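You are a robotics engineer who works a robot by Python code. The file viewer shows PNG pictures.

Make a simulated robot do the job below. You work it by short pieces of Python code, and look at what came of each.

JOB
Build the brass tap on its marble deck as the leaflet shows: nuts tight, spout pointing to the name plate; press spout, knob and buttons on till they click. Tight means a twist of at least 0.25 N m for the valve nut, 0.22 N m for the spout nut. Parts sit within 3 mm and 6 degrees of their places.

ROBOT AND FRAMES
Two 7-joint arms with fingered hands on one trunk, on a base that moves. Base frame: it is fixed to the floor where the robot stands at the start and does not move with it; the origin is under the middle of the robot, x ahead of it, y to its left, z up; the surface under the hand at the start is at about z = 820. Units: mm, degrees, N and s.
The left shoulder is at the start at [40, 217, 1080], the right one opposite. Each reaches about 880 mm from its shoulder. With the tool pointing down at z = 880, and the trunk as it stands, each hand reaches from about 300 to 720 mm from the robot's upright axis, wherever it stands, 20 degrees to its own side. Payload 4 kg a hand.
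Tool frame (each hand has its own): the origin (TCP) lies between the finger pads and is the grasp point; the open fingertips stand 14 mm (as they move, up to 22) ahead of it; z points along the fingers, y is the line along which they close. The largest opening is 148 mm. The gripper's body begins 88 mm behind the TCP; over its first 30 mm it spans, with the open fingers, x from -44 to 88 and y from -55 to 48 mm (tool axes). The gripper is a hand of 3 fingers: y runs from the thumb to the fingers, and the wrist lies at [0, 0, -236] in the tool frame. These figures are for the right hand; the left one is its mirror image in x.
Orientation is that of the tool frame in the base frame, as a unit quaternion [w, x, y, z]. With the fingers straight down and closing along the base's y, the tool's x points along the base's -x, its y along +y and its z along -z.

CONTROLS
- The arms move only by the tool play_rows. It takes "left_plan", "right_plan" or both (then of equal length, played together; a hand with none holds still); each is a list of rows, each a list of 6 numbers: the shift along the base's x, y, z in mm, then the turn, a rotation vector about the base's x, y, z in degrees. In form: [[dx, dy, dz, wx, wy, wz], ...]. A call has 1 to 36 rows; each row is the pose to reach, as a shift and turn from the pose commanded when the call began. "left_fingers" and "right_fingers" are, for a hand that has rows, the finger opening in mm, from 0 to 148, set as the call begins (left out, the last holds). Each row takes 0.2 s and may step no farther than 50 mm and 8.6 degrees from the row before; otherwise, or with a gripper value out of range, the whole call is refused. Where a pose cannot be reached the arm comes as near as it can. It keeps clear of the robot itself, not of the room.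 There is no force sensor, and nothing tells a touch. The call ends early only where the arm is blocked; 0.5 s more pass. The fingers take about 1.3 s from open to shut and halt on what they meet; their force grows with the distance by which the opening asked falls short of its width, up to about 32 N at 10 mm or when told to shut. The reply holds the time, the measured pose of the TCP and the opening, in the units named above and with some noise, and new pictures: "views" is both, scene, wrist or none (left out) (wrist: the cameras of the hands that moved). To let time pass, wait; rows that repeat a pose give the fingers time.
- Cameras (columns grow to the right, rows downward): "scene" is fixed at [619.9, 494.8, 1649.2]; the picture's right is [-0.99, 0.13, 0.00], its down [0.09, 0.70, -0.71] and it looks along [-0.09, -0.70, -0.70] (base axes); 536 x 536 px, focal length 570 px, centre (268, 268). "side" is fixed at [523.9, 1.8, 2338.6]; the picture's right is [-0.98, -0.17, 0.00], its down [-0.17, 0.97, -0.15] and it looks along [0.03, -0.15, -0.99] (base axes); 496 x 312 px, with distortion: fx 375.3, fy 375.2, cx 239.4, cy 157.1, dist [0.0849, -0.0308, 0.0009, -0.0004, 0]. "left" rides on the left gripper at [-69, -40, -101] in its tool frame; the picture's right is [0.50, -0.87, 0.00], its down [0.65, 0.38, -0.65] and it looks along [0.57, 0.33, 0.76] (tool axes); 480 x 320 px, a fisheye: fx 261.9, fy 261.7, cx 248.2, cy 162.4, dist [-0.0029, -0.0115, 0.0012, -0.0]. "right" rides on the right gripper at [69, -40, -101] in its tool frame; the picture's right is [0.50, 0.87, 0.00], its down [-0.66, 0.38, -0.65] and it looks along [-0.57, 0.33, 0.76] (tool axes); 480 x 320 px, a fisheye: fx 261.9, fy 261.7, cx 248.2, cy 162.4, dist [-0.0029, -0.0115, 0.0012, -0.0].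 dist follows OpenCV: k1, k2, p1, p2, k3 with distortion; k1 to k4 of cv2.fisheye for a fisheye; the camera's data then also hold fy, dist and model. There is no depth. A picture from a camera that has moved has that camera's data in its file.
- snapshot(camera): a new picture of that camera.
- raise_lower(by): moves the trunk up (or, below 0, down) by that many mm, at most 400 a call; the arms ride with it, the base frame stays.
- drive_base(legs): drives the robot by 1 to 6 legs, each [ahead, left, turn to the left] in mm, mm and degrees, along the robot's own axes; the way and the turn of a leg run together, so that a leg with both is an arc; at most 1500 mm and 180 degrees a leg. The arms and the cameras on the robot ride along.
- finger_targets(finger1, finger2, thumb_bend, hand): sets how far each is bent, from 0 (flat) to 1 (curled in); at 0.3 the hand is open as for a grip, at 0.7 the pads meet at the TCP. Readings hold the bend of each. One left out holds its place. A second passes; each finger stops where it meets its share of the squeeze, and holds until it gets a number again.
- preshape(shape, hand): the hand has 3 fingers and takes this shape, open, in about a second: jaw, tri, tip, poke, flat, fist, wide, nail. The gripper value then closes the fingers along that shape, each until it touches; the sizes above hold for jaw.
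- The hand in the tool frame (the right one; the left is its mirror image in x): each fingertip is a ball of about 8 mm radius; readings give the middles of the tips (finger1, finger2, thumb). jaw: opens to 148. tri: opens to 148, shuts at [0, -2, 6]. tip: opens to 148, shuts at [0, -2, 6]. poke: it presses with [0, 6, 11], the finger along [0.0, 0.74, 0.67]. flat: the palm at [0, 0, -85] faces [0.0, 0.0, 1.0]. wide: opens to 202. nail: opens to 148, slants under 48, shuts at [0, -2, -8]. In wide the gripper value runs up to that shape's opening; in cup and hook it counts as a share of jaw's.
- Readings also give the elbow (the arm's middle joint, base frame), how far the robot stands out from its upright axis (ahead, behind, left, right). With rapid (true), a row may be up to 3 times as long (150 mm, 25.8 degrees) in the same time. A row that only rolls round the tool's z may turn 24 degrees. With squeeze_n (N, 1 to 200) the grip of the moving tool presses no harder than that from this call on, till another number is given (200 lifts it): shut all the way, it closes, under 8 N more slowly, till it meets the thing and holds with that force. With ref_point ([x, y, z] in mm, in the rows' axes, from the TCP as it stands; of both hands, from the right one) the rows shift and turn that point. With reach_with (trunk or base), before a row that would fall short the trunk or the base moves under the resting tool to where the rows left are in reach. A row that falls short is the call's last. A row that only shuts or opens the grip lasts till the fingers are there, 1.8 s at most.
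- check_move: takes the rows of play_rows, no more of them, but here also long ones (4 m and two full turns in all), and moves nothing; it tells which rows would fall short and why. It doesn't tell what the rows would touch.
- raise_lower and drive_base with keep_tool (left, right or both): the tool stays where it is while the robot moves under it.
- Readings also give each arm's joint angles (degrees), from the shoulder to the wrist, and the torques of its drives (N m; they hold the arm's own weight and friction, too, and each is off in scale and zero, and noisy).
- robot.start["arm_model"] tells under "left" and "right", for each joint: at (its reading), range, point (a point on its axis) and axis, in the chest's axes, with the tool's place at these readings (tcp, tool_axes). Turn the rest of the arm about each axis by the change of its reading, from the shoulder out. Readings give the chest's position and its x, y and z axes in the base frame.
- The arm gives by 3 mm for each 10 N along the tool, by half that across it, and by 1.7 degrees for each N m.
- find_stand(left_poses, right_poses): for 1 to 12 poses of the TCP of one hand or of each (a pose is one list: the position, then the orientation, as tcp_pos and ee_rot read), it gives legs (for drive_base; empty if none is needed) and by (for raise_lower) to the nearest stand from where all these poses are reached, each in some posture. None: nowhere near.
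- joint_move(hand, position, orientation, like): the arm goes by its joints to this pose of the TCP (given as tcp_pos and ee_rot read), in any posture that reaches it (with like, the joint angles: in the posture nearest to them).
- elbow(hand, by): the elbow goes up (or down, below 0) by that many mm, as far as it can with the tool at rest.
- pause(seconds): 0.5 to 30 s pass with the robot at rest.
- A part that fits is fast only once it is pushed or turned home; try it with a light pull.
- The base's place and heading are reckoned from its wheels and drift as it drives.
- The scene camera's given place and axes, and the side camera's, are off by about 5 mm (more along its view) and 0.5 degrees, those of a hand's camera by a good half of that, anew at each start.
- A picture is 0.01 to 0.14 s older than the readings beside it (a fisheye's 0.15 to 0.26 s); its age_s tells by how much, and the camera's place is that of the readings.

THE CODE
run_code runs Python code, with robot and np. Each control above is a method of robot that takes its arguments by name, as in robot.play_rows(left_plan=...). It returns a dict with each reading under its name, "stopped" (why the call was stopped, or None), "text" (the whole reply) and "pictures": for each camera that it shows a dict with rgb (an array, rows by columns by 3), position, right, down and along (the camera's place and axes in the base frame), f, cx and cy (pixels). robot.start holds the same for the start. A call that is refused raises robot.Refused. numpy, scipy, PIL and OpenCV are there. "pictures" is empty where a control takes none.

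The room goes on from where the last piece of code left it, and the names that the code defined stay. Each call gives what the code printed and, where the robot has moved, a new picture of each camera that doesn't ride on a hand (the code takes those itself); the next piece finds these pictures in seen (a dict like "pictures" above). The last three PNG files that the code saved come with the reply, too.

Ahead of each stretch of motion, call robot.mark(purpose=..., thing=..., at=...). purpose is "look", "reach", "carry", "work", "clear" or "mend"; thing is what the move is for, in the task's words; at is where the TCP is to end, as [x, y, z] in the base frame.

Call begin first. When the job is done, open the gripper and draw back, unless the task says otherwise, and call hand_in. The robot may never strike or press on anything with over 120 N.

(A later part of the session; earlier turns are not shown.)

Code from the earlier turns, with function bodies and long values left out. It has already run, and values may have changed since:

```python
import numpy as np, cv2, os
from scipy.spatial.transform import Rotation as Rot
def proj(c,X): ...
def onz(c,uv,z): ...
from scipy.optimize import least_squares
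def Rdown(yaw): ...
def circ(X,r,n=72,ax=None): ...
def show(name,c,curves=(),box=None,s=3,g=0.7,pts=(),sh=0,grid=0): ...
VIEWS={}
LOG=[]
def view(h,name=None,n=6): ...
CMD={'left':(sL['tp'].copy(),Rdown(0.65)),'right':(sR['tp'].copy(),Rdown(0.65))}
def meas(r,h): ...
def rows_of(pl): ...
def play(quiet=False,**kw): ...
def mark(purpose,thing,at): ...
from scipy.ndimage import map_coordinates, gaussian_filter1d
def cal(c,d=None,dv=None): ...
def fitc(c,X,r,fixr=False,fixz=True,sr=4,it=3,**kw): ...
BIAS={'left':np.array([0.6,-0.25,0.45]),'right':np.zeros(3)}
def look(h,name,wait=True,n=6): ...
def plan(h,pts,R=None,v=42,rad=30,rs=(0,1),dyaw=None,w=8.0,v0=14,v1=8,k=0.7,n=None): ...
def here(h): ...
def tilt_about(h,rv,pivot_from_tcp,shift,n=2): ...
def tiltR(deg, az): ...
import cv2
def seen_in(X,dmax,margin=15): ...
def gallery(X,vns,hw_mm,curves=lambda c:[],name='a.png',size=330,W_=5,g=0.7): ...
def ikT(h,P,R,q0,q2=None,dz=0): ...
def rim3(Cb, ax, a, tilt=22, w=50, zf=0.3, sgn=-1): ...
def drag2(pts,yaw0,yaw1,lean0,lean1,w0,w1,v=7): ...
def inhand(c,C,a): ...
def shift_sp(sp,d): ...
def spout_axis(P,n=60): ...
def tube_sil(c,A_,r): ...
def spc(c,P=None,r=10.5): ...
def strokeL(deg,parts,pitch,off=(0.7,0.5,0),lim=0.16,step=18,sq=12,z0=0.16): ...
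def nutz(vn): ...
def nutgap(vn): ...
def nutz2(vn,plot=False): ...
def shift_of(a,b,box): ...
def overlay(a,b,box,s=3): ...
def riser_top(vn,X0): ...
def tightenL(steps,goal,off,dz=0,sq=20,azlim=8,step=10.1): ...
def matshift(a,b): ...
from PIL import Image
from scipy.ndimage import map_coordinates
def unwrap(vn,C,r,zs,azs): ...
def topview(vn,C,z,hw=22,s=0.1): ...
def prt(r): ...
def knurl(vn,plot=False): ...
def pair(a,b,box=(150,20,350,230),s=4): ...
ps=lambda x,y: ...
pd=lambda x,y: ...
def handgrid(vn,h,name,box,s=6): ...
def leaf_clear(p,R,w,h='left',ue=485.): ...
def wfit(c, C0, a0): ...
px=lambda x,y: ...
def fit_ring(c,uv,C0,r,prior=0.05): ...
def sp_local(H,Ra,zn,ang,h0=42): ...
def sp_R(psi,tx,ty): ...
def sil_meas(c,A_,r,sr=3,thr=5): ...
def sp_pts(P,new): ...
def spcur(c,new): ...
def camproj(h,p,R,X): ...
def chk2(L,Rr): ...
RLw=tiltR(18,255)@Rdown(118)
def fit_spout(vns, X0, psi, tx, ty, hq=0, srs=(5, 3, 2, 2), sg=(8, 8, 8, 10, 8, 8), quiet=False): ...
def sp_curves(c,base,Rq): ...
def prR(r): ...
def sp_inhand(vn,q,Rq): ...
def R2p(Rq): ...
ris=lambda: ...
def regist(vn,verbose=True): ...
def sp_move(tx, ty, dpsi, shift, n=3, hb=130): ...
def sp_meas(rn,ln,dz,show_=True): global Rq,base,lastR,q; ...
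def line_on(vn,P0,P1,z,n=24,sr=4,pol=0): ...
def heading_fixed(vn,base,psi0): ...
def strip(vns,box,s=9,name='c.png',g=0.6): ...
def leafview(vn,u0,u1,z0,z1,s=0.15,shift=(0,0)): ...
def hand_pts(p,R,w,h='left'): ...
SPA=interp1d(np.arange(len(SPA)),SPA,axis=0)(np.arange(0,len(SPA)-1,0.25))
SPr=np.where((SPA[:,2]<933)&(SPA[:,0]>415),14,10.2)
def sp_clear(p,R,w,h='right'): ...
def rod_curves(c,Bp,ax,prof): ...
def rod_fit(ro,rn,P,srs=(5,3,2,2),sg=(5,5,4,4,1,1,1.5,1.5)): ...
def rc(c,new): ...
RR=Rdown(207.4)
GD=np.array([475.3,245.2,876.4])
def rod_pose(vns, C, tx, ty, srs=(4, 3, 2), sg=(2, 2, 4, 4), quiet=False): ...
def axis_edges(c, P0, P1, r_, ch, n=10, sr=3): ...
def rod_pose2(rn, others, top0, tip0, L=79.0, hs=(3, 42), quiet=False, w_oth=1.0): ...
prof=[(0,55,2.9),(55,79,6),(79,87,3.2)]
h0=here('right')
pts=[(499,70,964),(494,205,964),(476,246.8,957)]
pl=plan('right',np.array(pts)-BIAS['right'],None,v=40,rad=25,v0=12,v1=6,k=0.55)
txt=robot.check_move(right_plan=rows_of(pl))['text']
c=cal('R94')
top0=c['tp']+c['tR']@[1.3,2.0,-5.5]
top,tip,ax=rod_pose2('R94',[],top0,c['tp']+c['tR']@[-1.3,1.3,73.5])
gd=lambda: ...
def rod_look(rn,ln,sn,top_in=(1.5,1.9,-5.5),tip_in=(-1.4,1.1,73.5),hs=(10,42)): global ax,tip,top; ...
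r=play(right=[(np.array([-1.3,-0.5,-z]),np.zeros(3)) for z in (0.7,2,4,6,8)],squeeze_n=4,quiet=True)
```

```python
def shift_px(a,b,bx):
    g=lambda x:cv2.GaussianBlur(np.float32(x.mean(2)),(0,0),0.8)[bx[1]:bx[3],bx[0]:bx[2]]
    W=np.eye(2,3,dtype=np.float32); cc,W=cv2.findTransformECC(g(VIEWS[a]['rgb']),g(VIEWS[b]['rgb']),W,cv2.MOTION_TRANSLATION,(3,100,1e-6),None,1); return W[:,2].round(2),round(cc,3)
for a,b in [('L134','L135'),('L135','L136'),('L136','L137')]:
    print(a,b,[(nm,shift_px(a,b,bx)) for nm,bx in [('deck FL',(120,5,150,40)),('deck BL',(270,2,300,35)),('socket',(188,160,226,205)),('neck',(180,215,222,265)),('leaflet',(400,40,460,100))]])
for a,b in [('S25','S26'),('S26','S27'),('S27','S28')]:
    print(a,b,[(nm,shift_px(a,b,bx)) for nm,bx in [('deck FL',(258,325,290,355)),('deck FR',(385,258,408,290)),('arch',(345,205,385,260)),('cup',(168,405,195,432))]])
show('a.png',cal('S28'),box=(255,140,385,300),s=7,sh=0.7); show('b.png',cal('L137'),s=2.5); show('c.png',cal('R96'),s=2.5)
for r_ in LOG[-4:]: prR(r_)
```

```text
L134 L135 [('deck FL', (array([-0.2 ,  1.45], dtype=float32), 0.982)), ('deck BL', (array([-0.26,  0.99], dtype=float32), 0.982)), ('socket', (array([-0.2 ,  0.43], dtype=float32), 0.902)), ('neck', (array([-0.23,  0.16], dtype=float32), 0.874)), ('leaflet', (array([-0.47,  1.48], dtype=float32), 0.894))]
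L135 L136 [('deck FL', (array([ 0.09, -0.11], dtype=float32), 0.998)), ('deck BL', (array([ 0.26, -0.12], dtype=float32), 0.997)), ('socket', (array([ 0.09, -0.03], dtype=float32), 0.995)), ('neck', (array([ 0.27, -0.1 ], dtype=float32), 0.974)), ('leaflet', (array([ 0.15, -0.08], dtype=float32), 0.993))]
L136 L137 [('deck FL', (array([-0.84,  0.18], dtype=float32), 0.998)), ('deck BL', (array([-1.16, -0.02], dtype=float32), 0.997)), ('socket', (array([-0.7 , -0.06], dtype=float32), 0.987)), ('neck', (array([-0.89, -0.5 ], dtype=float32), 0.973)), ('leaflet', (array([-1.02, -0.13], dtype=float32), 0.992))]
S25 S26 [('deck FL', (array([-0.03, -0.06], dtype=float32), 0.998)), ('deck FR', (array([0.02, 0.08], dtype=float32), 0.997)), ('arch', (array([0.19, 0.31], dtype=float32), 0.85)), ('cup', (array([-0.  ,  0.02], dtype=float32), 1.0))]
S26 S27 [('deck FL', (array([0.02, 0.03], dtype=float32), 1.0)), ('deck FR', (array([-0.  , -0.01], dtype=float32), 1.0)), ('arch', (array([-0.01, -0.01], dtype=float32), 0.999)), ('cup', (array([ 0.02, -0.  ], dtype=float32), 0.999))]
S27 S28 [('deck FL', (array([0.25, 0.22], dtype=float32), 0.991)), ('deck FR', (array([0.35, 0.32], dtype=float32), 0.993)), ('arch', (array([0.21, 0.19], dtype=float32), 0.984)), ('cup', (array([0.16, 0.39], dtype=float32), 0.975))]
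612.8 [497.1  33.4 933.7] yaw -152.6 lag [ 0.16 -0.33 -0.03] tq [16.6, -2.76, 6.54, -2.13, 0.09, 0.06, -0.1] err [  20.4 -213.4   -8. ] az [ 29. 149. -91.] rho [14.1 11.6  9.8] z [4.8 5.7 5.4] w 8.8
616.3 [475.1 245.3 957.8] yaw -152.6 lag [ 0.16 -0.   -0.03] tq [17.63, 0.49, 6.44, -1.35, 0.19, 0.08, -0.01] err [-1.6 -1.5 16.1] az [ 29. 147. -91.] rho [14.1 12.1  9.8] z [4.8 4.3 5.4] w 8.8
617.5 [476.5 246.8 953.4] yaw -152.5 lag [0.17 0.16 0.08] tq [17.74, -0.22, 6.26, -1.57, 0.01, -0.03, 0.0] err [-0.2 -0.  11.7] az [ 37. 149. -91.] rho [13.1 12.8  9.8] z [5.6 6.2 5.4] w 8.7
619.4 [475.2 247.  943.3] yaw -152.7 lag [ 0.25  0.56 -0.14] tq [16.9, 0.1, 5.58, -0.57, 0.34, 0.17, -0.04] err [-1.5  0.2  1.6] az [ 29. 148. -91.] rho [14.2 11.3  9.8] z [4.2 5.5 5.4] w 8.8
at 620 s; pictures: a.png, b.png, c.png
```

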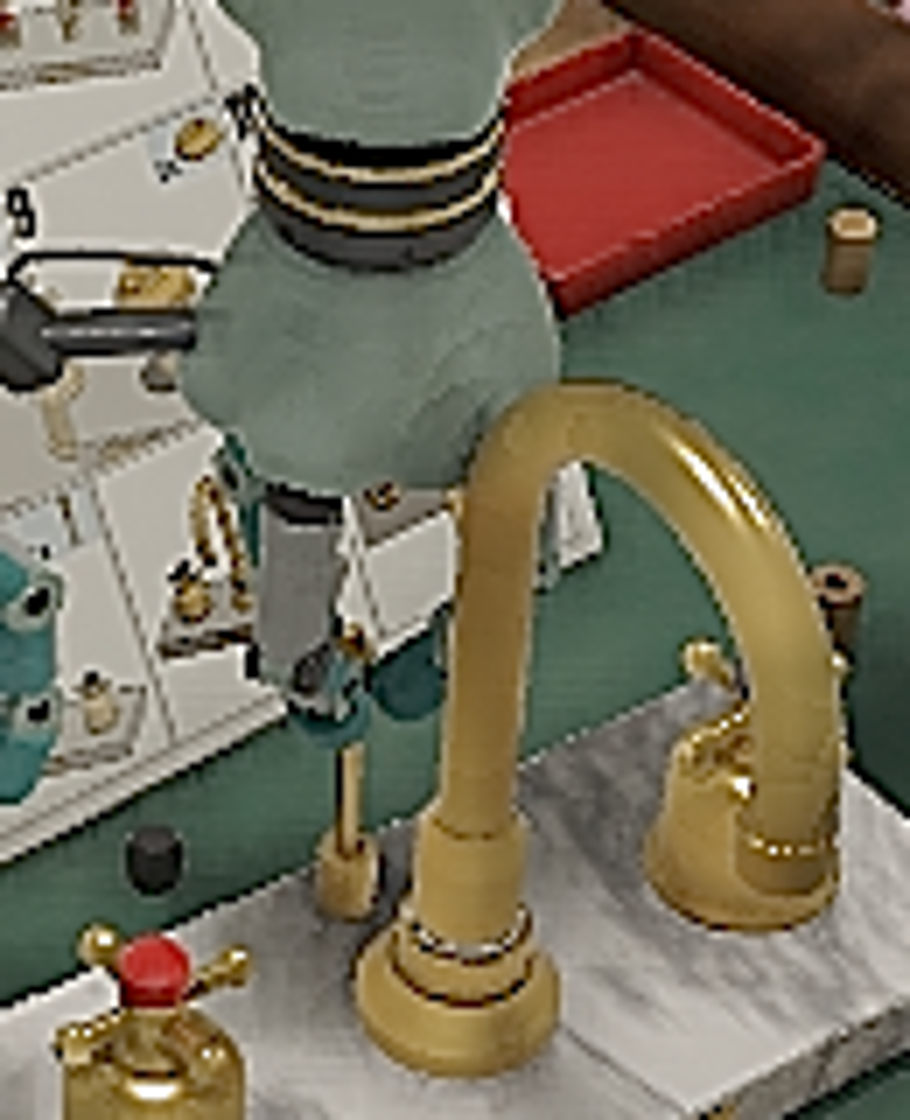

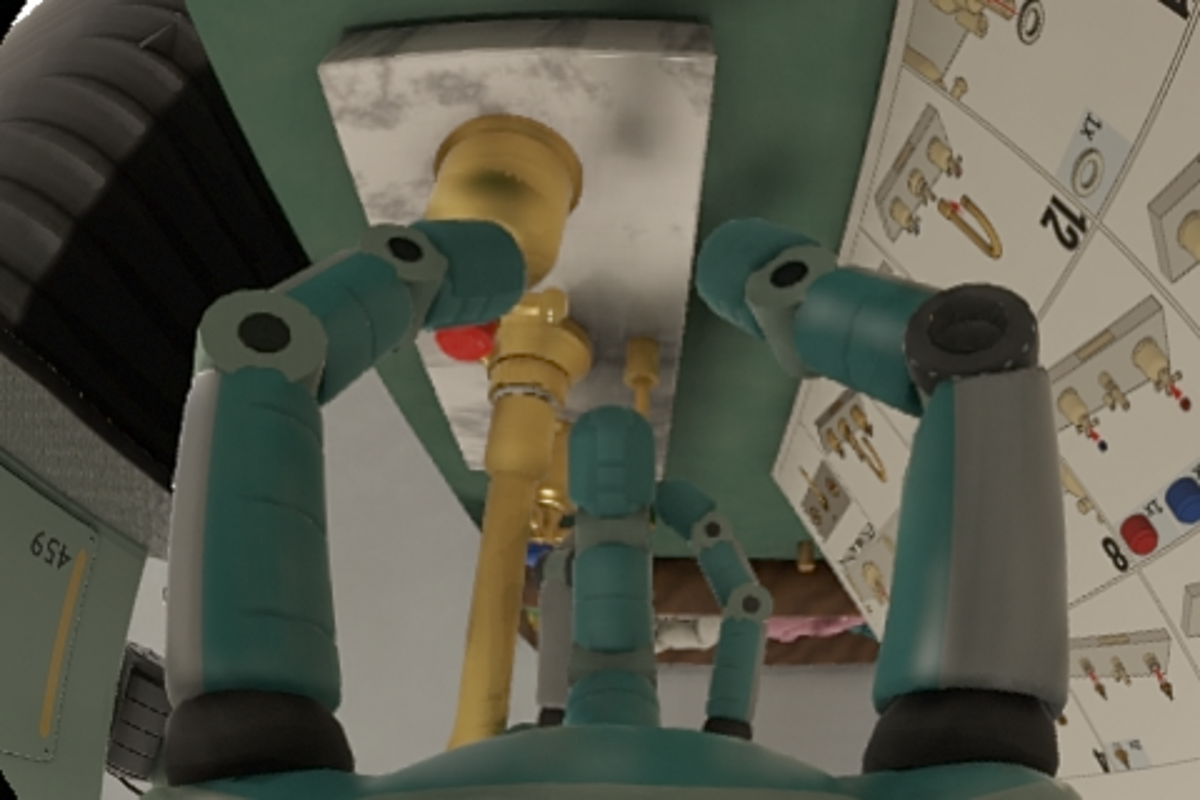

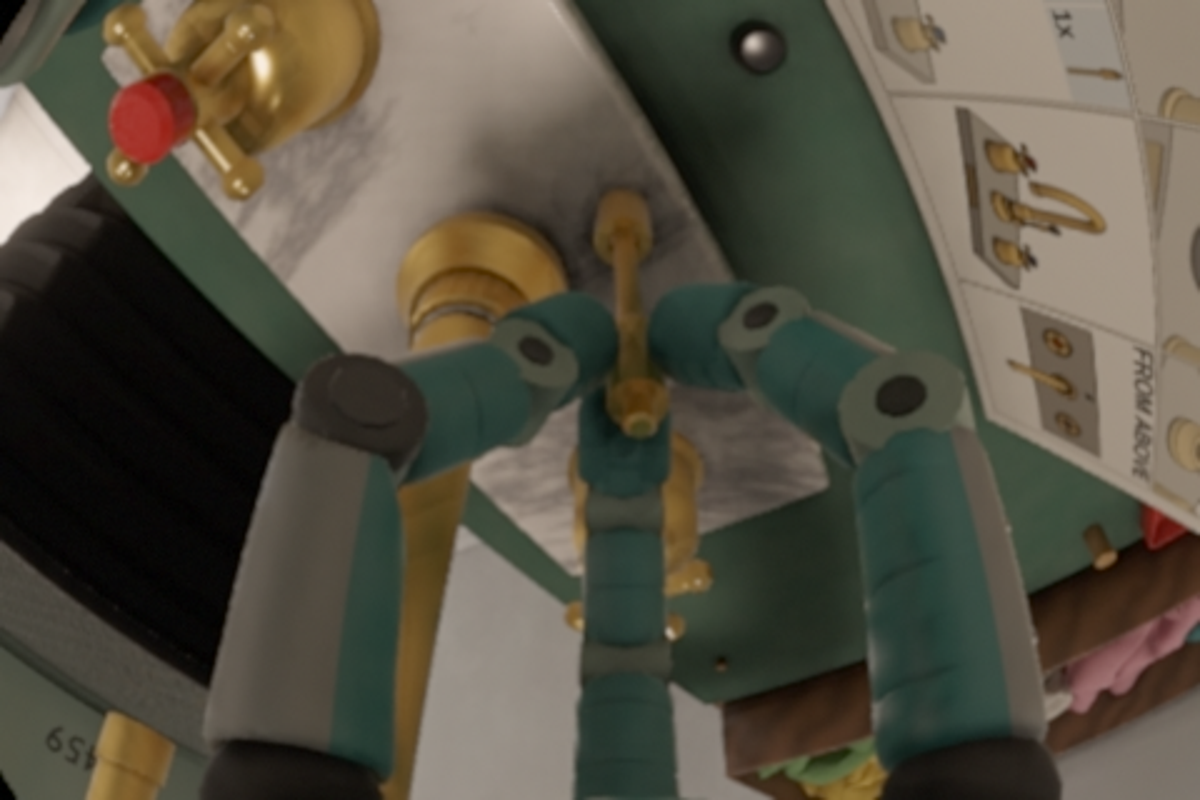

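```python
rv=Rot.from_matrix(tiltR(5,177.4)).as_rotvec()
pl=tilt_about('right',rv,(0,0,-6),(-1.0,0,-7),n=3); pl=[(pl[0][0]+[0.5,0,1.5],rv*0.55),(pl[1][0],rv*0.9),pl[2]]
mark('carry','pop-up rod',here('right')+pl[-1][0])
r=play(right=pl,right_fingers=22,squeeze_n=2,quiet=True); prR(r)
look('right','R97',n=6); look('left','L138',wait=False,n=5); S=view('scene','S29',10); c=cal('R97')
GD=np.array([474.3,245.2,876.4]); tipx=np.r_[GD[:2],856.7]; prof=[(0,55,2.9),(55,79,6),(79,86,3.2)]
show('a.png',c,s=7,box=(185,45,305,195),sh=0.7,g=0.6,curves=rod_curves(c,tipx,np.array([0,0,1.]),prof)+gd())
gallery(GD+[0,0,25],['L138','S29'],55,curves=lambda c:rod_curves(c,tipx,np.array([0,0,1.]),prof),name='b.png',size=800,g=0.6)
```

```text
621.0 [474.  247.4 935.4] yaw -152.9 lag [ 0.03 -0.14 -0.18] tq [18.17, -0.05, 6.33, -1.98, 0.03, -0.06, -0.08] err [-2.2  0.6  0.7] az [ 33. 151. -92.] rho [19.  18.1 17.8] z [6.5 5.8 5.7] w 21.6
R97 tcp [474.9  247.33 936.66] err [-1.32  0.56  1.99] rerr [ 0.02 -0.19 -0.15] read-cam [ 0.97  1.39 -1.61] w 22.3
L138 tcp [475.39 392.8  970.4 ] err [1.39 0.3  1.2 ] rerr [0.01 0.05 0.01] read-cam [-1.75  0.88 -0.84] w 40.5
at 622 s; pictures: scene, side, a.png, b.png
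```

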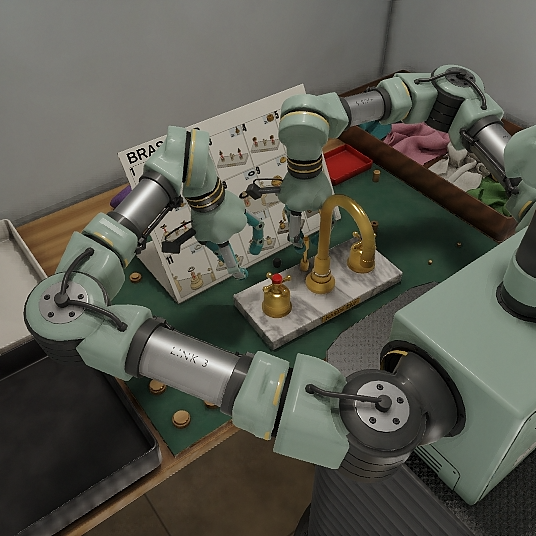

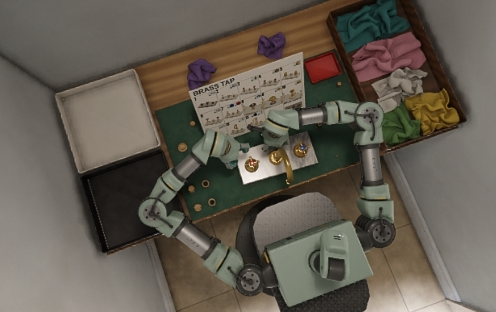

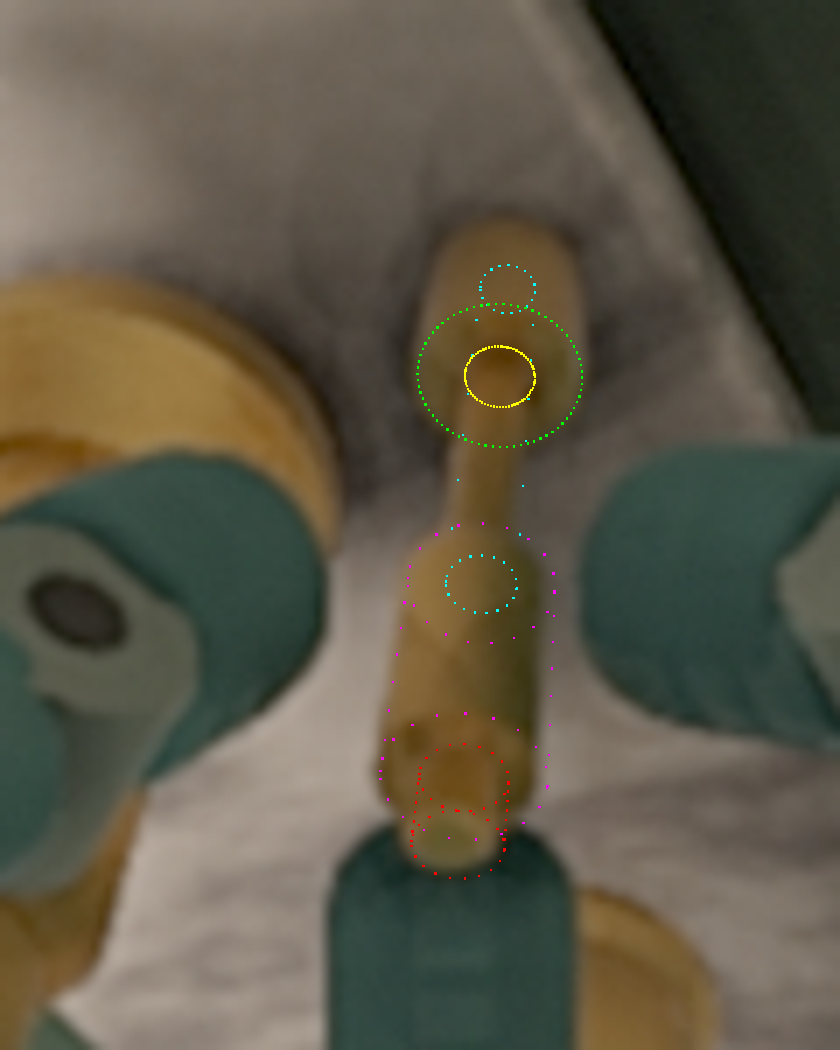

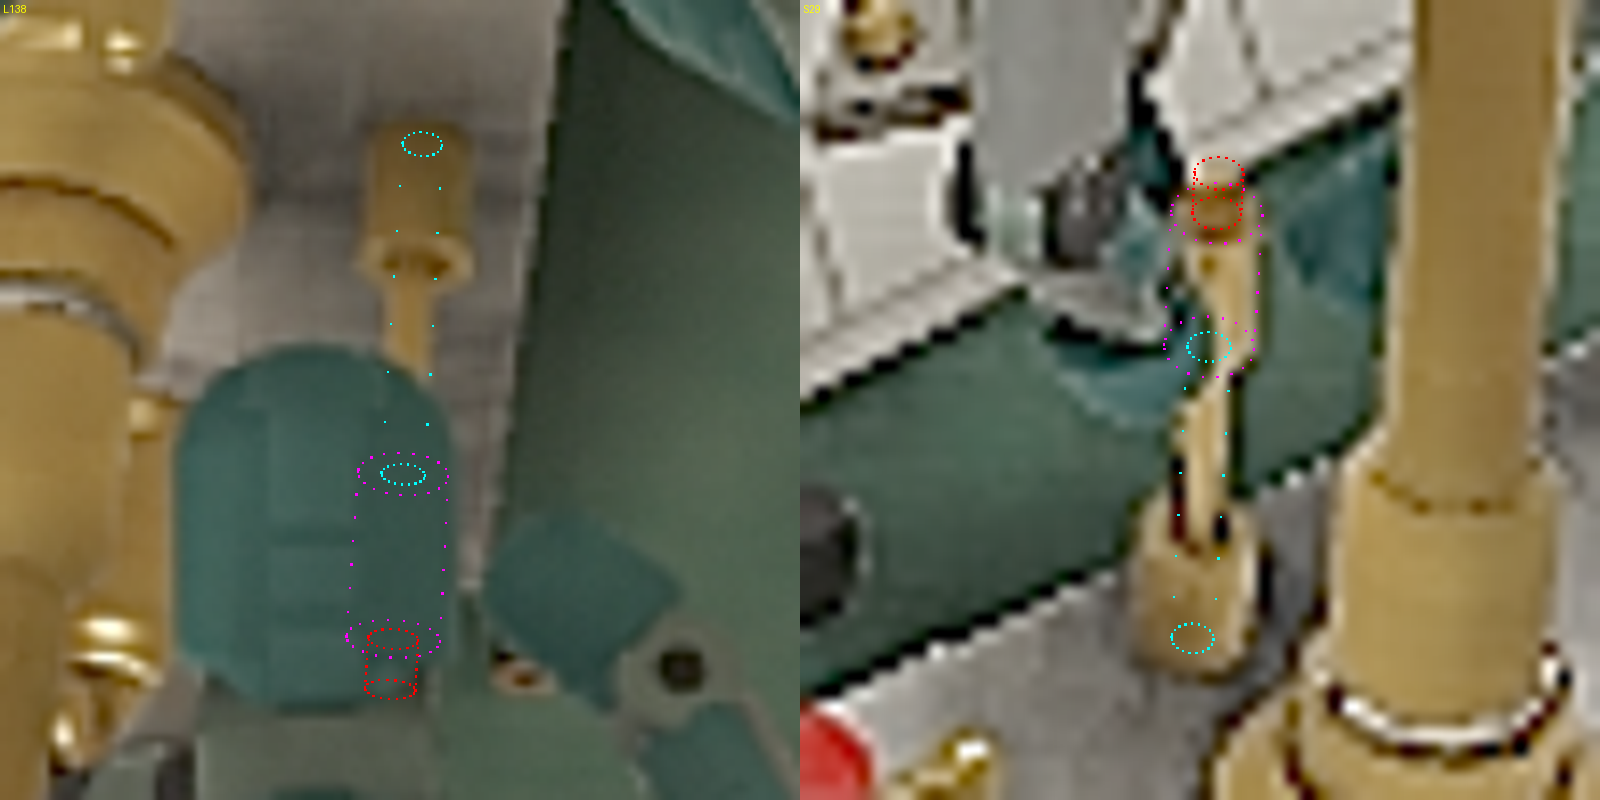

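```python
X=np.array([535,258,838.]); L=seen_in(X,260,margin=8); print(L)
vs=['R97','R96','R94','R87','L110','L94','L109','S29']
vs=[v for v in vs]+[v for d,v,a in L if a>50][:2]
gallery(X,vs,18,name='a.png',size=380,g=0.45,curves=lambda c:[circ([535,258,829.7],8,30),circ([535,258,845],8,30)])
```

```text
[(196, 'L109', 35), (199, 'R27', 41), (200, 'R26', 41), (204, 'R97', 16), (205, 'L108', 38), (209, 'L123', 38), (211, 'L122', 37), (211, 'R28', 44), (213, 'R75', 39), (214, 'R29', 45), (214, 'R96', 16), (216, 'R76', 38), (216, 'R77', 38), (223, 'L106', 46), (223, 'R74', 37), (224, 'R95', 15), (225, 'L107', 45), (228, 'R94', 15), (236, 'L121', 33), (238, 'L46', 51), (239, 'R17', 48), (240, 'L103', 48), (243, 'L102', 49), (244, 'L12', 50), (244, 'L13', 50), (244, 'L45', 49), (244, 'L99', 48), (245, 'L100', 49), (245, 'L101', 49), (247, 'L11', 49), (248, 'L28', 47), (248, 'L29', 48), (248, 'L97', 47), (248, 'L98', 48), (248, 'R21', 52), (248, 'R23', 53), (248, 'R34', 50), (249, 'R22', 52), (250, 'R20', 52), (252, 'R18', 51), (253, 'R19', 51), (255, 'R73', 33), (257, 'L6', 46), (257, 'L7', 46), (257, 'R33', 48)]
at 622 s; pictures: a.png
```

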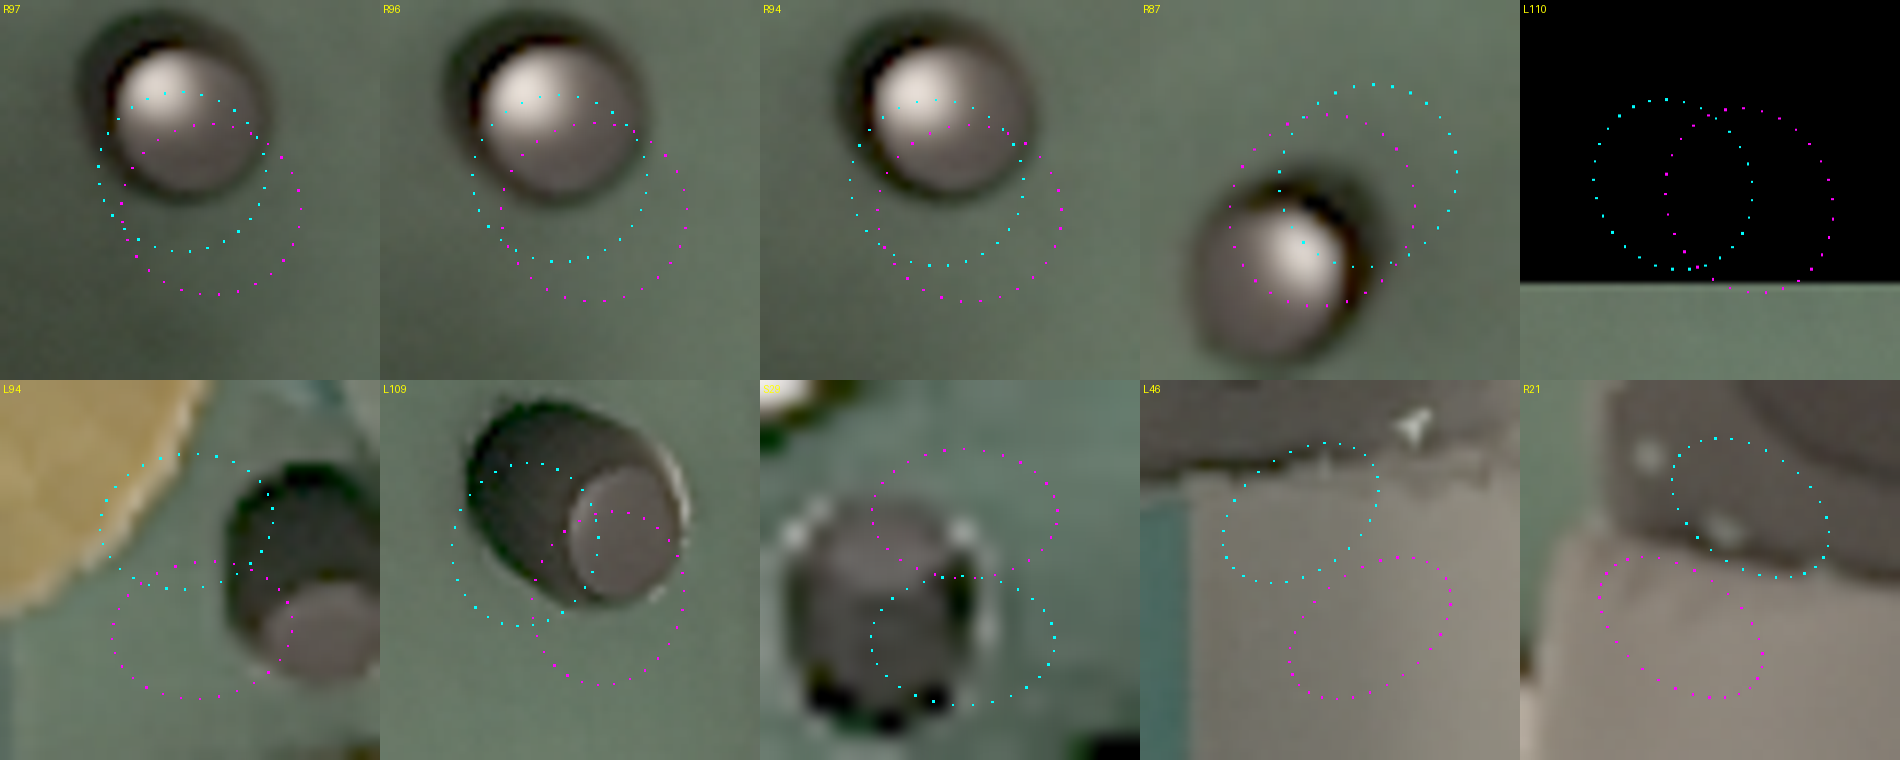

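```python
for z in (844,846,848):
    o=[]
    for vn,X0 in [('R97',(537,265)),('R96',(537,265)),('R87',(538,265)),('L109',(538,263)),('L123',(538,263))]:
        Xk,r_,uv,e=fitc(cal(vn),[*X0,z],6.3,ch=(1,0,0),pol=-1,sr=4,thr=1.5,n=48); o.append((vn,Xk[:2].round(1).tolist(),round(float(r_),1),len(uv)))
    print(z,o)
c=cal('R97'); print('leaflet foot',[onz(c,(x/2.5,y/2.5),830).round(1) for x,y in [(826,0),(890,95),(950,260),(990,418)]])
c=cal('R96'); print('leaflet foot R96',[onz(c,(x/2.5,y/2.5),830).round(1) for x,y in [(826,0),(870,80),(935,235),(990,418)]])
print('deck back',line_on('R96',(491,235),(495,290),856.7))
KN=np.array([537.3,264.5,829.7])
gallery(KN+[0,0,8],['R97','R87','L109','L123','S29'],18,name='a.png',size=380,g=0.45,curves=lambda c:[circ(KN,8.3,30),circ(KN+[0,0,14.5],8.3,30),circ(KN+[0,0,16.5],6.3,30)])
```

```text
844 [('R97', [536.9, 265.9], 5.9, 48), ('R96', [536.4, 266.4], 5.7, 45), ('R87', [535.7, 262.2], 2.4, 48), ('L109', [538.3, 263.4], 6.6, 31), ('L123', [539.7, 263.8], 6.7, 26)]
846 [('R97', [536.8, 266.4], 5.8, 48), ('R96', [536.2, 266.9], 5.7, 45), ('R87', [535.3, 261.6], 2.4, 48), ('L109', [537.1, 264.1], 6.5, 31), ('L123', [538.2, 264.6], 6.6, 26)]
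848 [('R97', [536.7, 267.0], 5.7, 48), ('R96', [536.0, 267.3], 5.6, 45), ('R87', [535.1, 261.4], 2.7, 36), ('L109', [535.9, 264.8], 6.4, 31), ('L123', [536.9, 265.3], 6.6, 26)]
leaflet foot [array([554. , 272.4, 830. ]), array([559.5, 235.4, 830. ]), array([558.6, 166.4, 830. ]), array([556.8,  74.9, 830. ])]
leaflet foot R96 [array([564.7, 268.9, 830. ]), array([566.2, 237.4, 830. ]), array([567.1, 169.6, 830. ]), array([567.7,  58.1, 830. ])]
deck back (np.float64(-3.1054246957667075), np.float64(494.78002927724395), np.int64(21), np.float64(0.1626952152342292))
at 622 s; pictures: a.png
```

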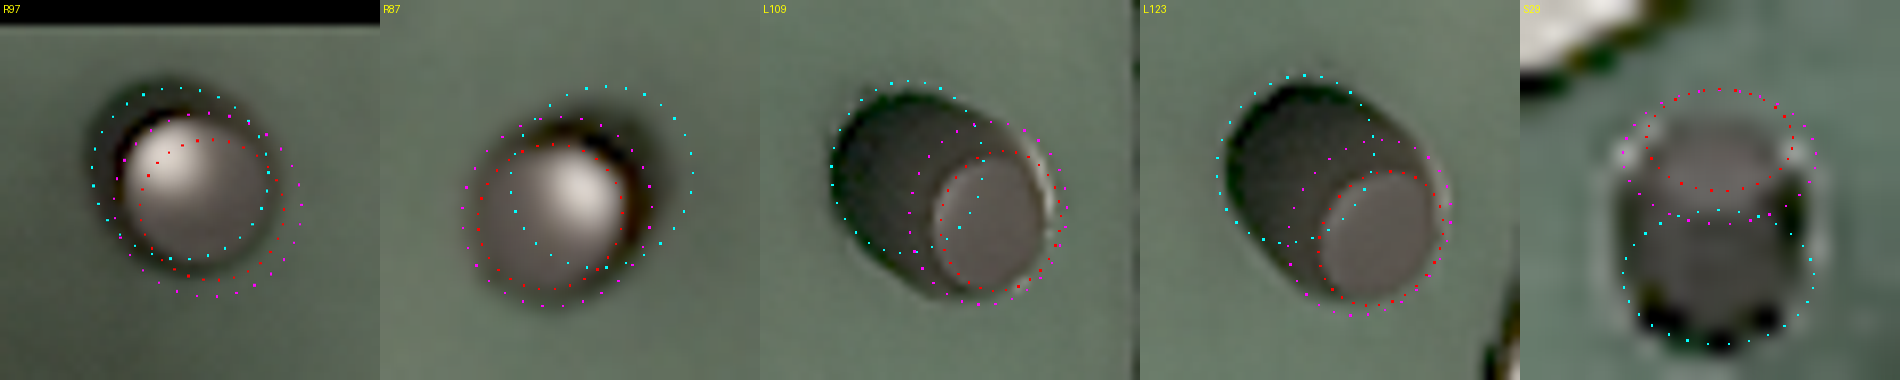

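```python
KN=np.array([536.6,265.5,829.7]); RS0=np.array([422.6,247.1]); SPA=SPA+[-0.9,0,0]
def obst_clear(p,R,w,h='right'):
    C,r_=hand_pts(p,R,w,h)
    # palm as a cylinder of radius 44 as well
    P=np.array([[42*np.cos(a),42*np.sin(a),z] for a in np.radians(np.arange(0,360,15)) for z in(-88,-112,-134)])@R.T+p; C=np.r_[C,P]; r_=np.r_[r_,np.full(len(P),2.)]
    back=494.8+0.052*(C[:,1]-247); dv=np.maximum(C[:,0]-back,0); dz=np.maximum(C[:,2]-856.7,0); du=np.maximum(np.maximum(C[:,1]-402,95-C[:,1]),0); deck=(np.sqrt(dv**2+dz**2+du**2)-r_).min()
    leaf=((562+0.592*(C[:,2]-830)-C[:,0])*0.86-r_)[C[:,2]<1100].min()
    rod=(np.hypot(np.hypot(C[:,0]-GD[0],C[:,1]-GD[1]),np.maximum(C[:,2]-938,0))-np.where(C[:,2]<885,8,6)-r_).min()
    sp=(np.linalg.norm(C[:,None]-SPA[None],axis=2)-r_[:,None]-SPr[None]).min()
    hd=min((np.hypot(np.maximum(np.hypot(C[:,0]-x,C[:,1]-y)-29,0),np.maximum(C[:,2]-938,0))-r_).min() for x,y in[(427,349),(418,146)])
    return np.array([deck,leaf,rod,sp,hd]).round(1)
res=[]
for yaw in range(230,310,5):
    for t in (0,2,3.5,5,7):
        for az in (150,177,205):
            R=tiltR(t,az)@Rdown(yaw); p=KN+[0,0,11]-R@[0,0,6.]
            a=obst_clear(p,R,24); b=obst_clear(p+[0,0,20],R,24); res.append((min(a.min(),b.min()),yaw,t,az,a.tolist(),b.tolist()))
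for t in (0,2,3.5,5,7): print(sorted([x for x in res if x[2]==t],reverse=True)[0])
for i in (145,146,147): r_=LOG[i]; print(meas(r_,'left')[0].round(1),r_['left_width'],r_['left_fingertips'])
```

```text
(np.float64(0.4), 255, 0, 205, [0.4, 2.1, 15.7, 46.4, 41.2], [11.8, 12.3, 18.4, 45.8, 50.2])
(np.float64(1.6), 275, 2, 177, [1.6, 5.6, 2.3, 40.2, 18.4], [12.2, 15.8, 2.3, 39.8, 32.5])
(np.float64(2.4), 275, 3.5, 177, [2.4, 5.0, 3.1, 41.3, 21.7], [12.6, 15.2, 3.1, 41.0, 35.5])
(np.float64(3.2), 275, 5, 177, [3.2, 4.4, 3.9, 42.5, 25.1], [12.9, 14.6, 3.9, 42.3, 38.5])
(np.float64(4.0), 270, 7, 177, [4.0, 6.1, 8.3, 44.9, 35.0], [13.3, 16.3, 8.3, 44.9, 46.6])
[527.6 352.7 845.1] 19.0 [[-15.5, 8.3, 6.4], [14.6, 9.1, 5.9], [0.2, -16.9, 6.1]]
[527.8 352.3 844.9] 19.2 [[-15.5, 8.3, 6.4], [14.6, 9.1, 5.9], [0.2, -16.9, 6.1]]
[528.2 351.1 843.8] 15.3 [[-12.0, 7.1, 6.7], [13.2, 7.3, 6.4], [-0.6, -15.3, 5.7]]
at 622 s; pictures: none, as the robot has not moved
```

```python
RK=tiltR(5,177)@Rdown(268); TK=KN+[0,0,10.4]-RK@[0,0,6.]; print(TK,obst_clear(TK,RK,24))
for p in [(440,520,980),(450,520,985),(500,530,985),(420,520,985)]:
    print(p,camproj('left',np.array(p,float),RLw,np.array([[*GD[:2],z] for z in (876,935,955)]+[[*RS0,894]]))[0].round().tolist(),leaf_clear(np.array(p,float),RLw,41)[0])
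BIAS['right']=np.array([-1.5,0.5,1.7]); h0=here('right'); print(h0)
pts=[h0+[2.5,0,30],(532,262,962),(TK[0],TK[1],880)]
pR=plan('right',np.array(pts)-BIAS['right'],RK,v=30,rad=22,rs=(0.27,0.85),v0=10,v1=8)
for s,rv in pR: print((h0+s).round(),obst_clear(h0+s,Rot.from_rotvec(rv).as_matrix()@CMD['right'][1],24))
PL2=np.array([435,525,985.]); pL=plan('left',[PL2-BIAS['left']],None,v=40,v0=20)
N=max(len(pL),len(pR)); print(len(pL),len(pR),robot.check_move(left_plan=rows_of(pL+[pL[-1]]*(N-len(pL))),right_plan=rows_of(pR))['text'])
```

```text
[537.122 265.473 846.077] [ 2.7  5.7  8.8 43.9 32.8]
(440, 520, 980) [[281.0, 191.0], [280.0, 227.0], [280.0, 240.0], [248.0, 200.0]] 154.2
(450, 520, 985) [[275.0, 188.0], [274.0, 223.0], [273.0, 236.0], [242.0, 197.0]] 148.4
(500, 530, 985) [[244.0, 190.0], [241.0, 224.0], [240.0, 236.0], [212.0, 198.0]] 112.1
(420, 520, 985) [[293.0, 189.0], [294.0, 224.0], [294.0, 237.0], [261.0, 198.0]] 173.2
[474.722 247.276 936.377]
[476. 247. 946.] [73.4 92.5  3.5  7.  44.1]
[485. 250. 963.] [90.2 92.4  8.7 19.6 57.4]
[503. 254. 964.] [93.9 78.  15.1 37.2 64.7]
[514. 257. 963.] [93.4 68.5 24.3 48.3 68.4]
[525. 260. 959.] [90.  59.  33.4 57.9 70.8]
[531. 262. 950.] [82.  51.  35.  60.4 68.8]
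[533. 263. 938.] [71.2 45.7 32.  56.3 63.7]
[534. 263. 927.] [59.9 42.  26.1 51.7 60.3]
[535. 264. 915.] [48.9 38.8 19.2 48.1 59.9]
[536. 264. 904.] [38.3 36.   9.3 43.8 62.5]
[537. 265. 888.] [25.4 27.5  8.2 43.1 60.3]
[537. 265. 880.] [19.8 23.   8.8 43.7 54.3]
6 12 every row is in reach
left fingertips at the last pose, as now bent (base frame): [[671.0, -90.0, 976.0], [646.0, -129.0, 988.0], [693.0, -133.0, 973.0]]
right fingertips at the last pose, as now bent (base frame): [[514.0, -335.0, 873.0], [486.0, -350.0, 873.0], [487.0, -318.0, 876.0]]
at 622 s; pictures: scene, side
```

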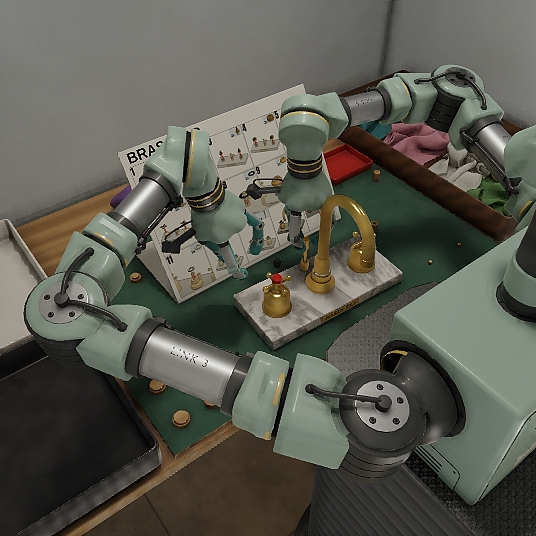

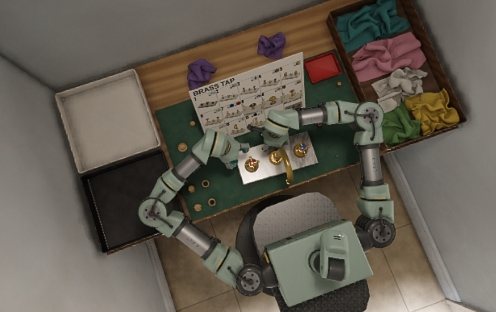

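```python
pts=[h0+[2.5,0,35],(532,262,965),(TK[0],TK[1],876)]
pR=plan('right',np.array(pts)-BIAS['right'],RK,v=30,rad=20,rs=(0.28,0.85),v0=10,v1=8)
mark('reach','knob',TK)
r=play(left=pL,right=pR,right_fingers=25,squeeze_n=3.5)
look('right','R98',n=6); look('left','L139',wait=False,n=6); c=cal('R98')
for z in (845,846,847):
    Xk,r_,uv,e=fitc(c,[*KN[:2],z],6.3,ch=(1,0,0),pol=-1,sr=4,thr=1.0,n=48); print(z,Xk.round(2),round(r_,2),len(uv),round(e,2))
kc=lambda K:[circ(K,8.2,30),circ(K+[0,0,14.3],8.2,30),circ(K+[0,0,16.3],6.3,30)]
show('a.png',c,s=2.5,curves=kc(KN),g=0.55); show('b.png',cal('L139'),s=2.5)
```

```text
t=625.6 left p=[436.  526.8 984.7] err=[2.  1.3 0.5] yaw=116.6 rerr=[ 0.08  0.09 -0.02] w=40.5 q=[103.4, 58.7, -83.0, 110.7, -100.3, 113.9, 46.2]
   tips=[[-23.7, 14.4, 6.2], [23.8, 14.9, 5.1], [0.6, -28.1, 6.5]] tq=[13.41, -2.48, 7.86, -1.2, 0.16, 0.0, 0.2]
t=625.6 right p=[538.5 266.2 876.3] err=[-0.2  1.2  2. ] yaw=-91.9 rerr=[0.13 0.14 0.04] w=26.3 q=[99.8, 12.2, -99.6, 81.6, -106.9, 103.0, -142.0]
   tips=[[17.5, 10.3, 6.1], [-18.7, 9.8, 6.1], [-0.5, -21.2, 5.9]] tq=[20.42, 0.59, 6.17, -1.65, 0.11, 0.07, -0.07]
R98 tcp [539.52 265.73 876.44] err [0.9  0.75 2.14] rerr [0.13 0.11 0.03] read-cam [0.56 1.95 0.1 ] w 26.3
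L139 tcp [436.39 525.63 985.09] err [2.39 0.13 0.89] rerr [ 0.02  0.13 -0.01] read-cam [-0.85  1.19 -0.65] w 40.5
845 [536.23 268.38 845.  ] 9.39 27 0.3
846 [536.03 268.88 846.  ] 9.33 27 0.31
847 [535.83 269.38 847.  ] 9.26 28 0.34
at 626 s; pictures: scene, side, a.png, b.png
```

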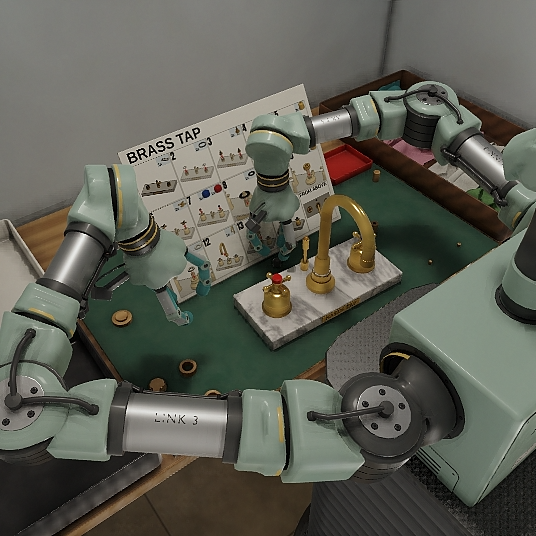

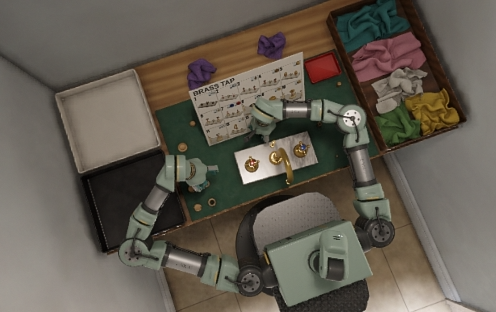

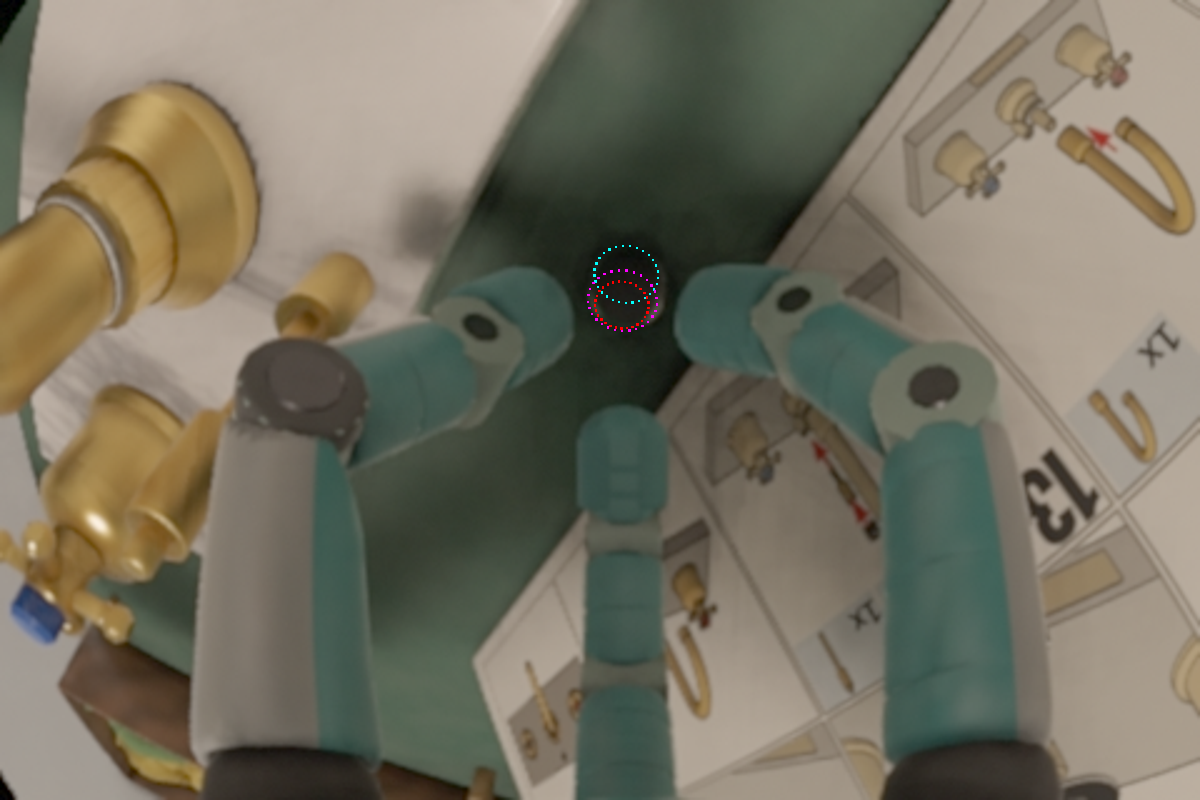

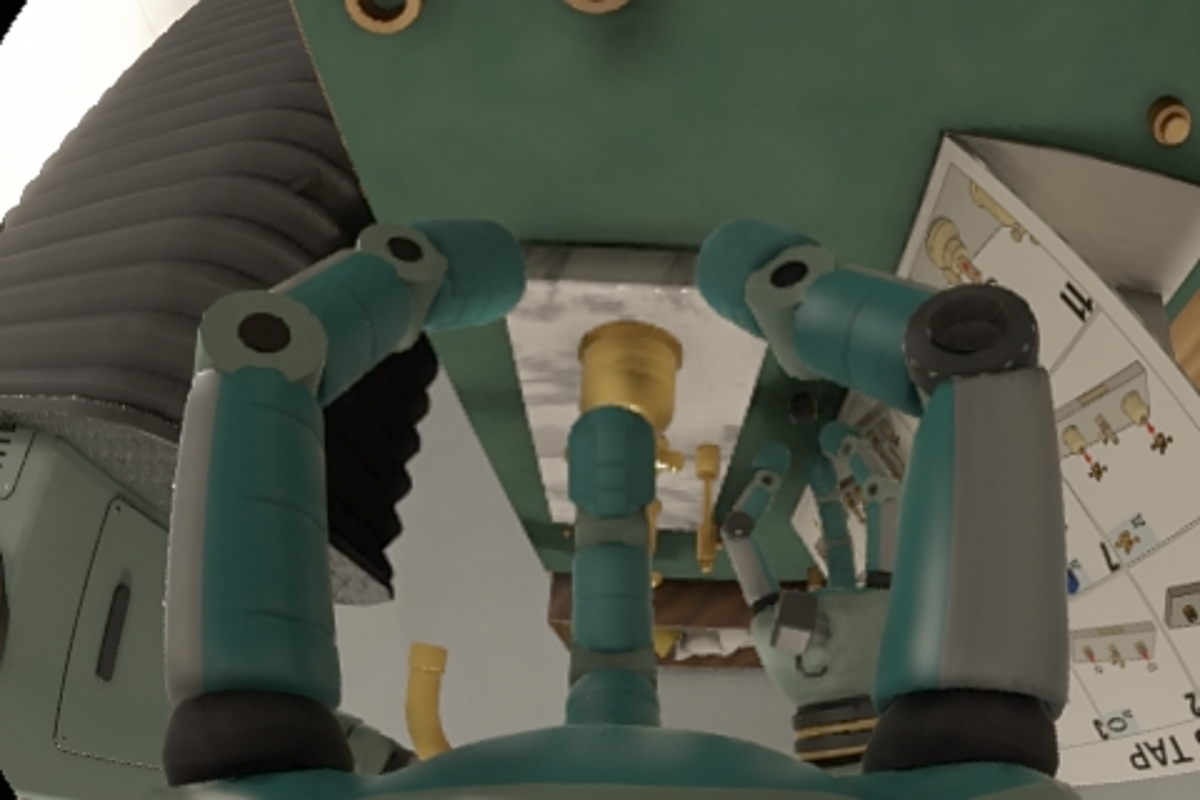

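```python
def boost(vn,box,s,curves=(),lo=None):
    c=dict(cal(vn)); b=[int(x) for x in box]; sub=c['rgb'][b[1]:b[3],b[0]:b[2]].astype(float); l,h_=np.percentile(sub,1),np.percentile(sub,lo or 80)
    c['rgb']=np.clip((c['rgb'].astype(float)-l)/(h_-l)*200,0,255); return show(None,c,box=box,s=s,g=1.0,curves=curves)
def knob_fit(vn,K0,Rk=np.eye(3),sr=4,ch=(-1,1,0),fixz=True):
    # outline of the knob against the green mat
    c=cal(vn); K=np.array(K0,float); th=np.linspace(0,2*np.pi,48,endpoint=False); img=np.asarray(c['rgb'],float)@np.array(ch,float)
    from scipy.spatial import ConvexHull
    Lp=np.vstack([np.c_[r_*np.cos(th),r_*np.sin(th),0*th+h_] for r_,h_ in[(8.2,0.3),(8.2,7),(8.2,14.3),(6.3,16.3)]])@Rk.T
    for it in range(3):
        u=proj(c,K+Lp); idx=ConvexHull(u).vertices; uu=u[idx]; t=np.roll(uu,-1,0)-np.roll(uu,1,0); t/=np.linalg.norm(t,axis=1,keepdims=True); nn=np.stack([t[:,1],-t[:,0]],1); nn*=np.sign(((uu-uu.mean(0))*nn).sum(1))[:,None]
        s=np.arange(-sr-2,sr+2.01,0.1); off=[]
        for i in range(len(uu)):
            p=uu[i]+s[:,None]*nn[i]-0.5; pr=sum(map_coordinates(img,[p[:,1]+k*t[i,1],p[:,0]+k*t[i,0]],order=1) for k in(-1,0,1))/3; g=gaussian_filter1d(pr,9,order=1); off.append(s[np.argmax(np.where(np.abs(s)<=sr,g,-9))])
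        tg=uu+np.array(off)[:,None]*nn
        r_=least_squares(lambda p:((proj(c,np.r_[p[:2],K[2]]+Lp[idx])-tg)*nn).sum(1)+p[2],np.r_[K[:2],0],loss='cauchy',f_scale=0.5); K[:2]=r_.x[:2]; sr=max(2,sr-1)
    print(vn,'knob',K.round(2),'grow px',r_.x[2].round(2),np.median(np.abs(r_.fun)).round(2)); return K
K1=knob_fit('R98',KN); K2=knob_fit('R97',KN); K3=knob_fit('L139',KN,sr=3)
Image.fromarray(np.hstack([boost('R98',(222,85,278,145),13,kc(K1)),boost('R98',(222,85,278,145),13)])).save('a.png')
c=cal('R98'); print('leaflet foot',[onz(c,(x/2.5,y/2.5),831).round(1) for x,y in [(950,0),(860,130),(772,256),(690,368),(473,660)]]); print('deck',line_on('R98',(495,258),(497,300),856.7))
```

```text
R98 knob [537.32 269.16 829.7 ] grow px 0.98 0.75
R97 knob [536.78 266.47 829.7 ] grow px -1.09 0.47
L139 knob [535.79 269.04 829.7 ] grow px -0.26 0.07
leaflet foot [array([563.9, 368.1, 831. ]), array([564.3, 328.6, 831. ]), array([565. , 289.7, 831. ]), array([565.2, 250.1, 831. ]), array([567. ,  58.6, 831. ])]
deck (np.float64(0.8057972818755422), np.float64(496.2104616999942), np.int64(19), np.float64(0.42195799767348713))
at 626 s; pictures: a.png
```

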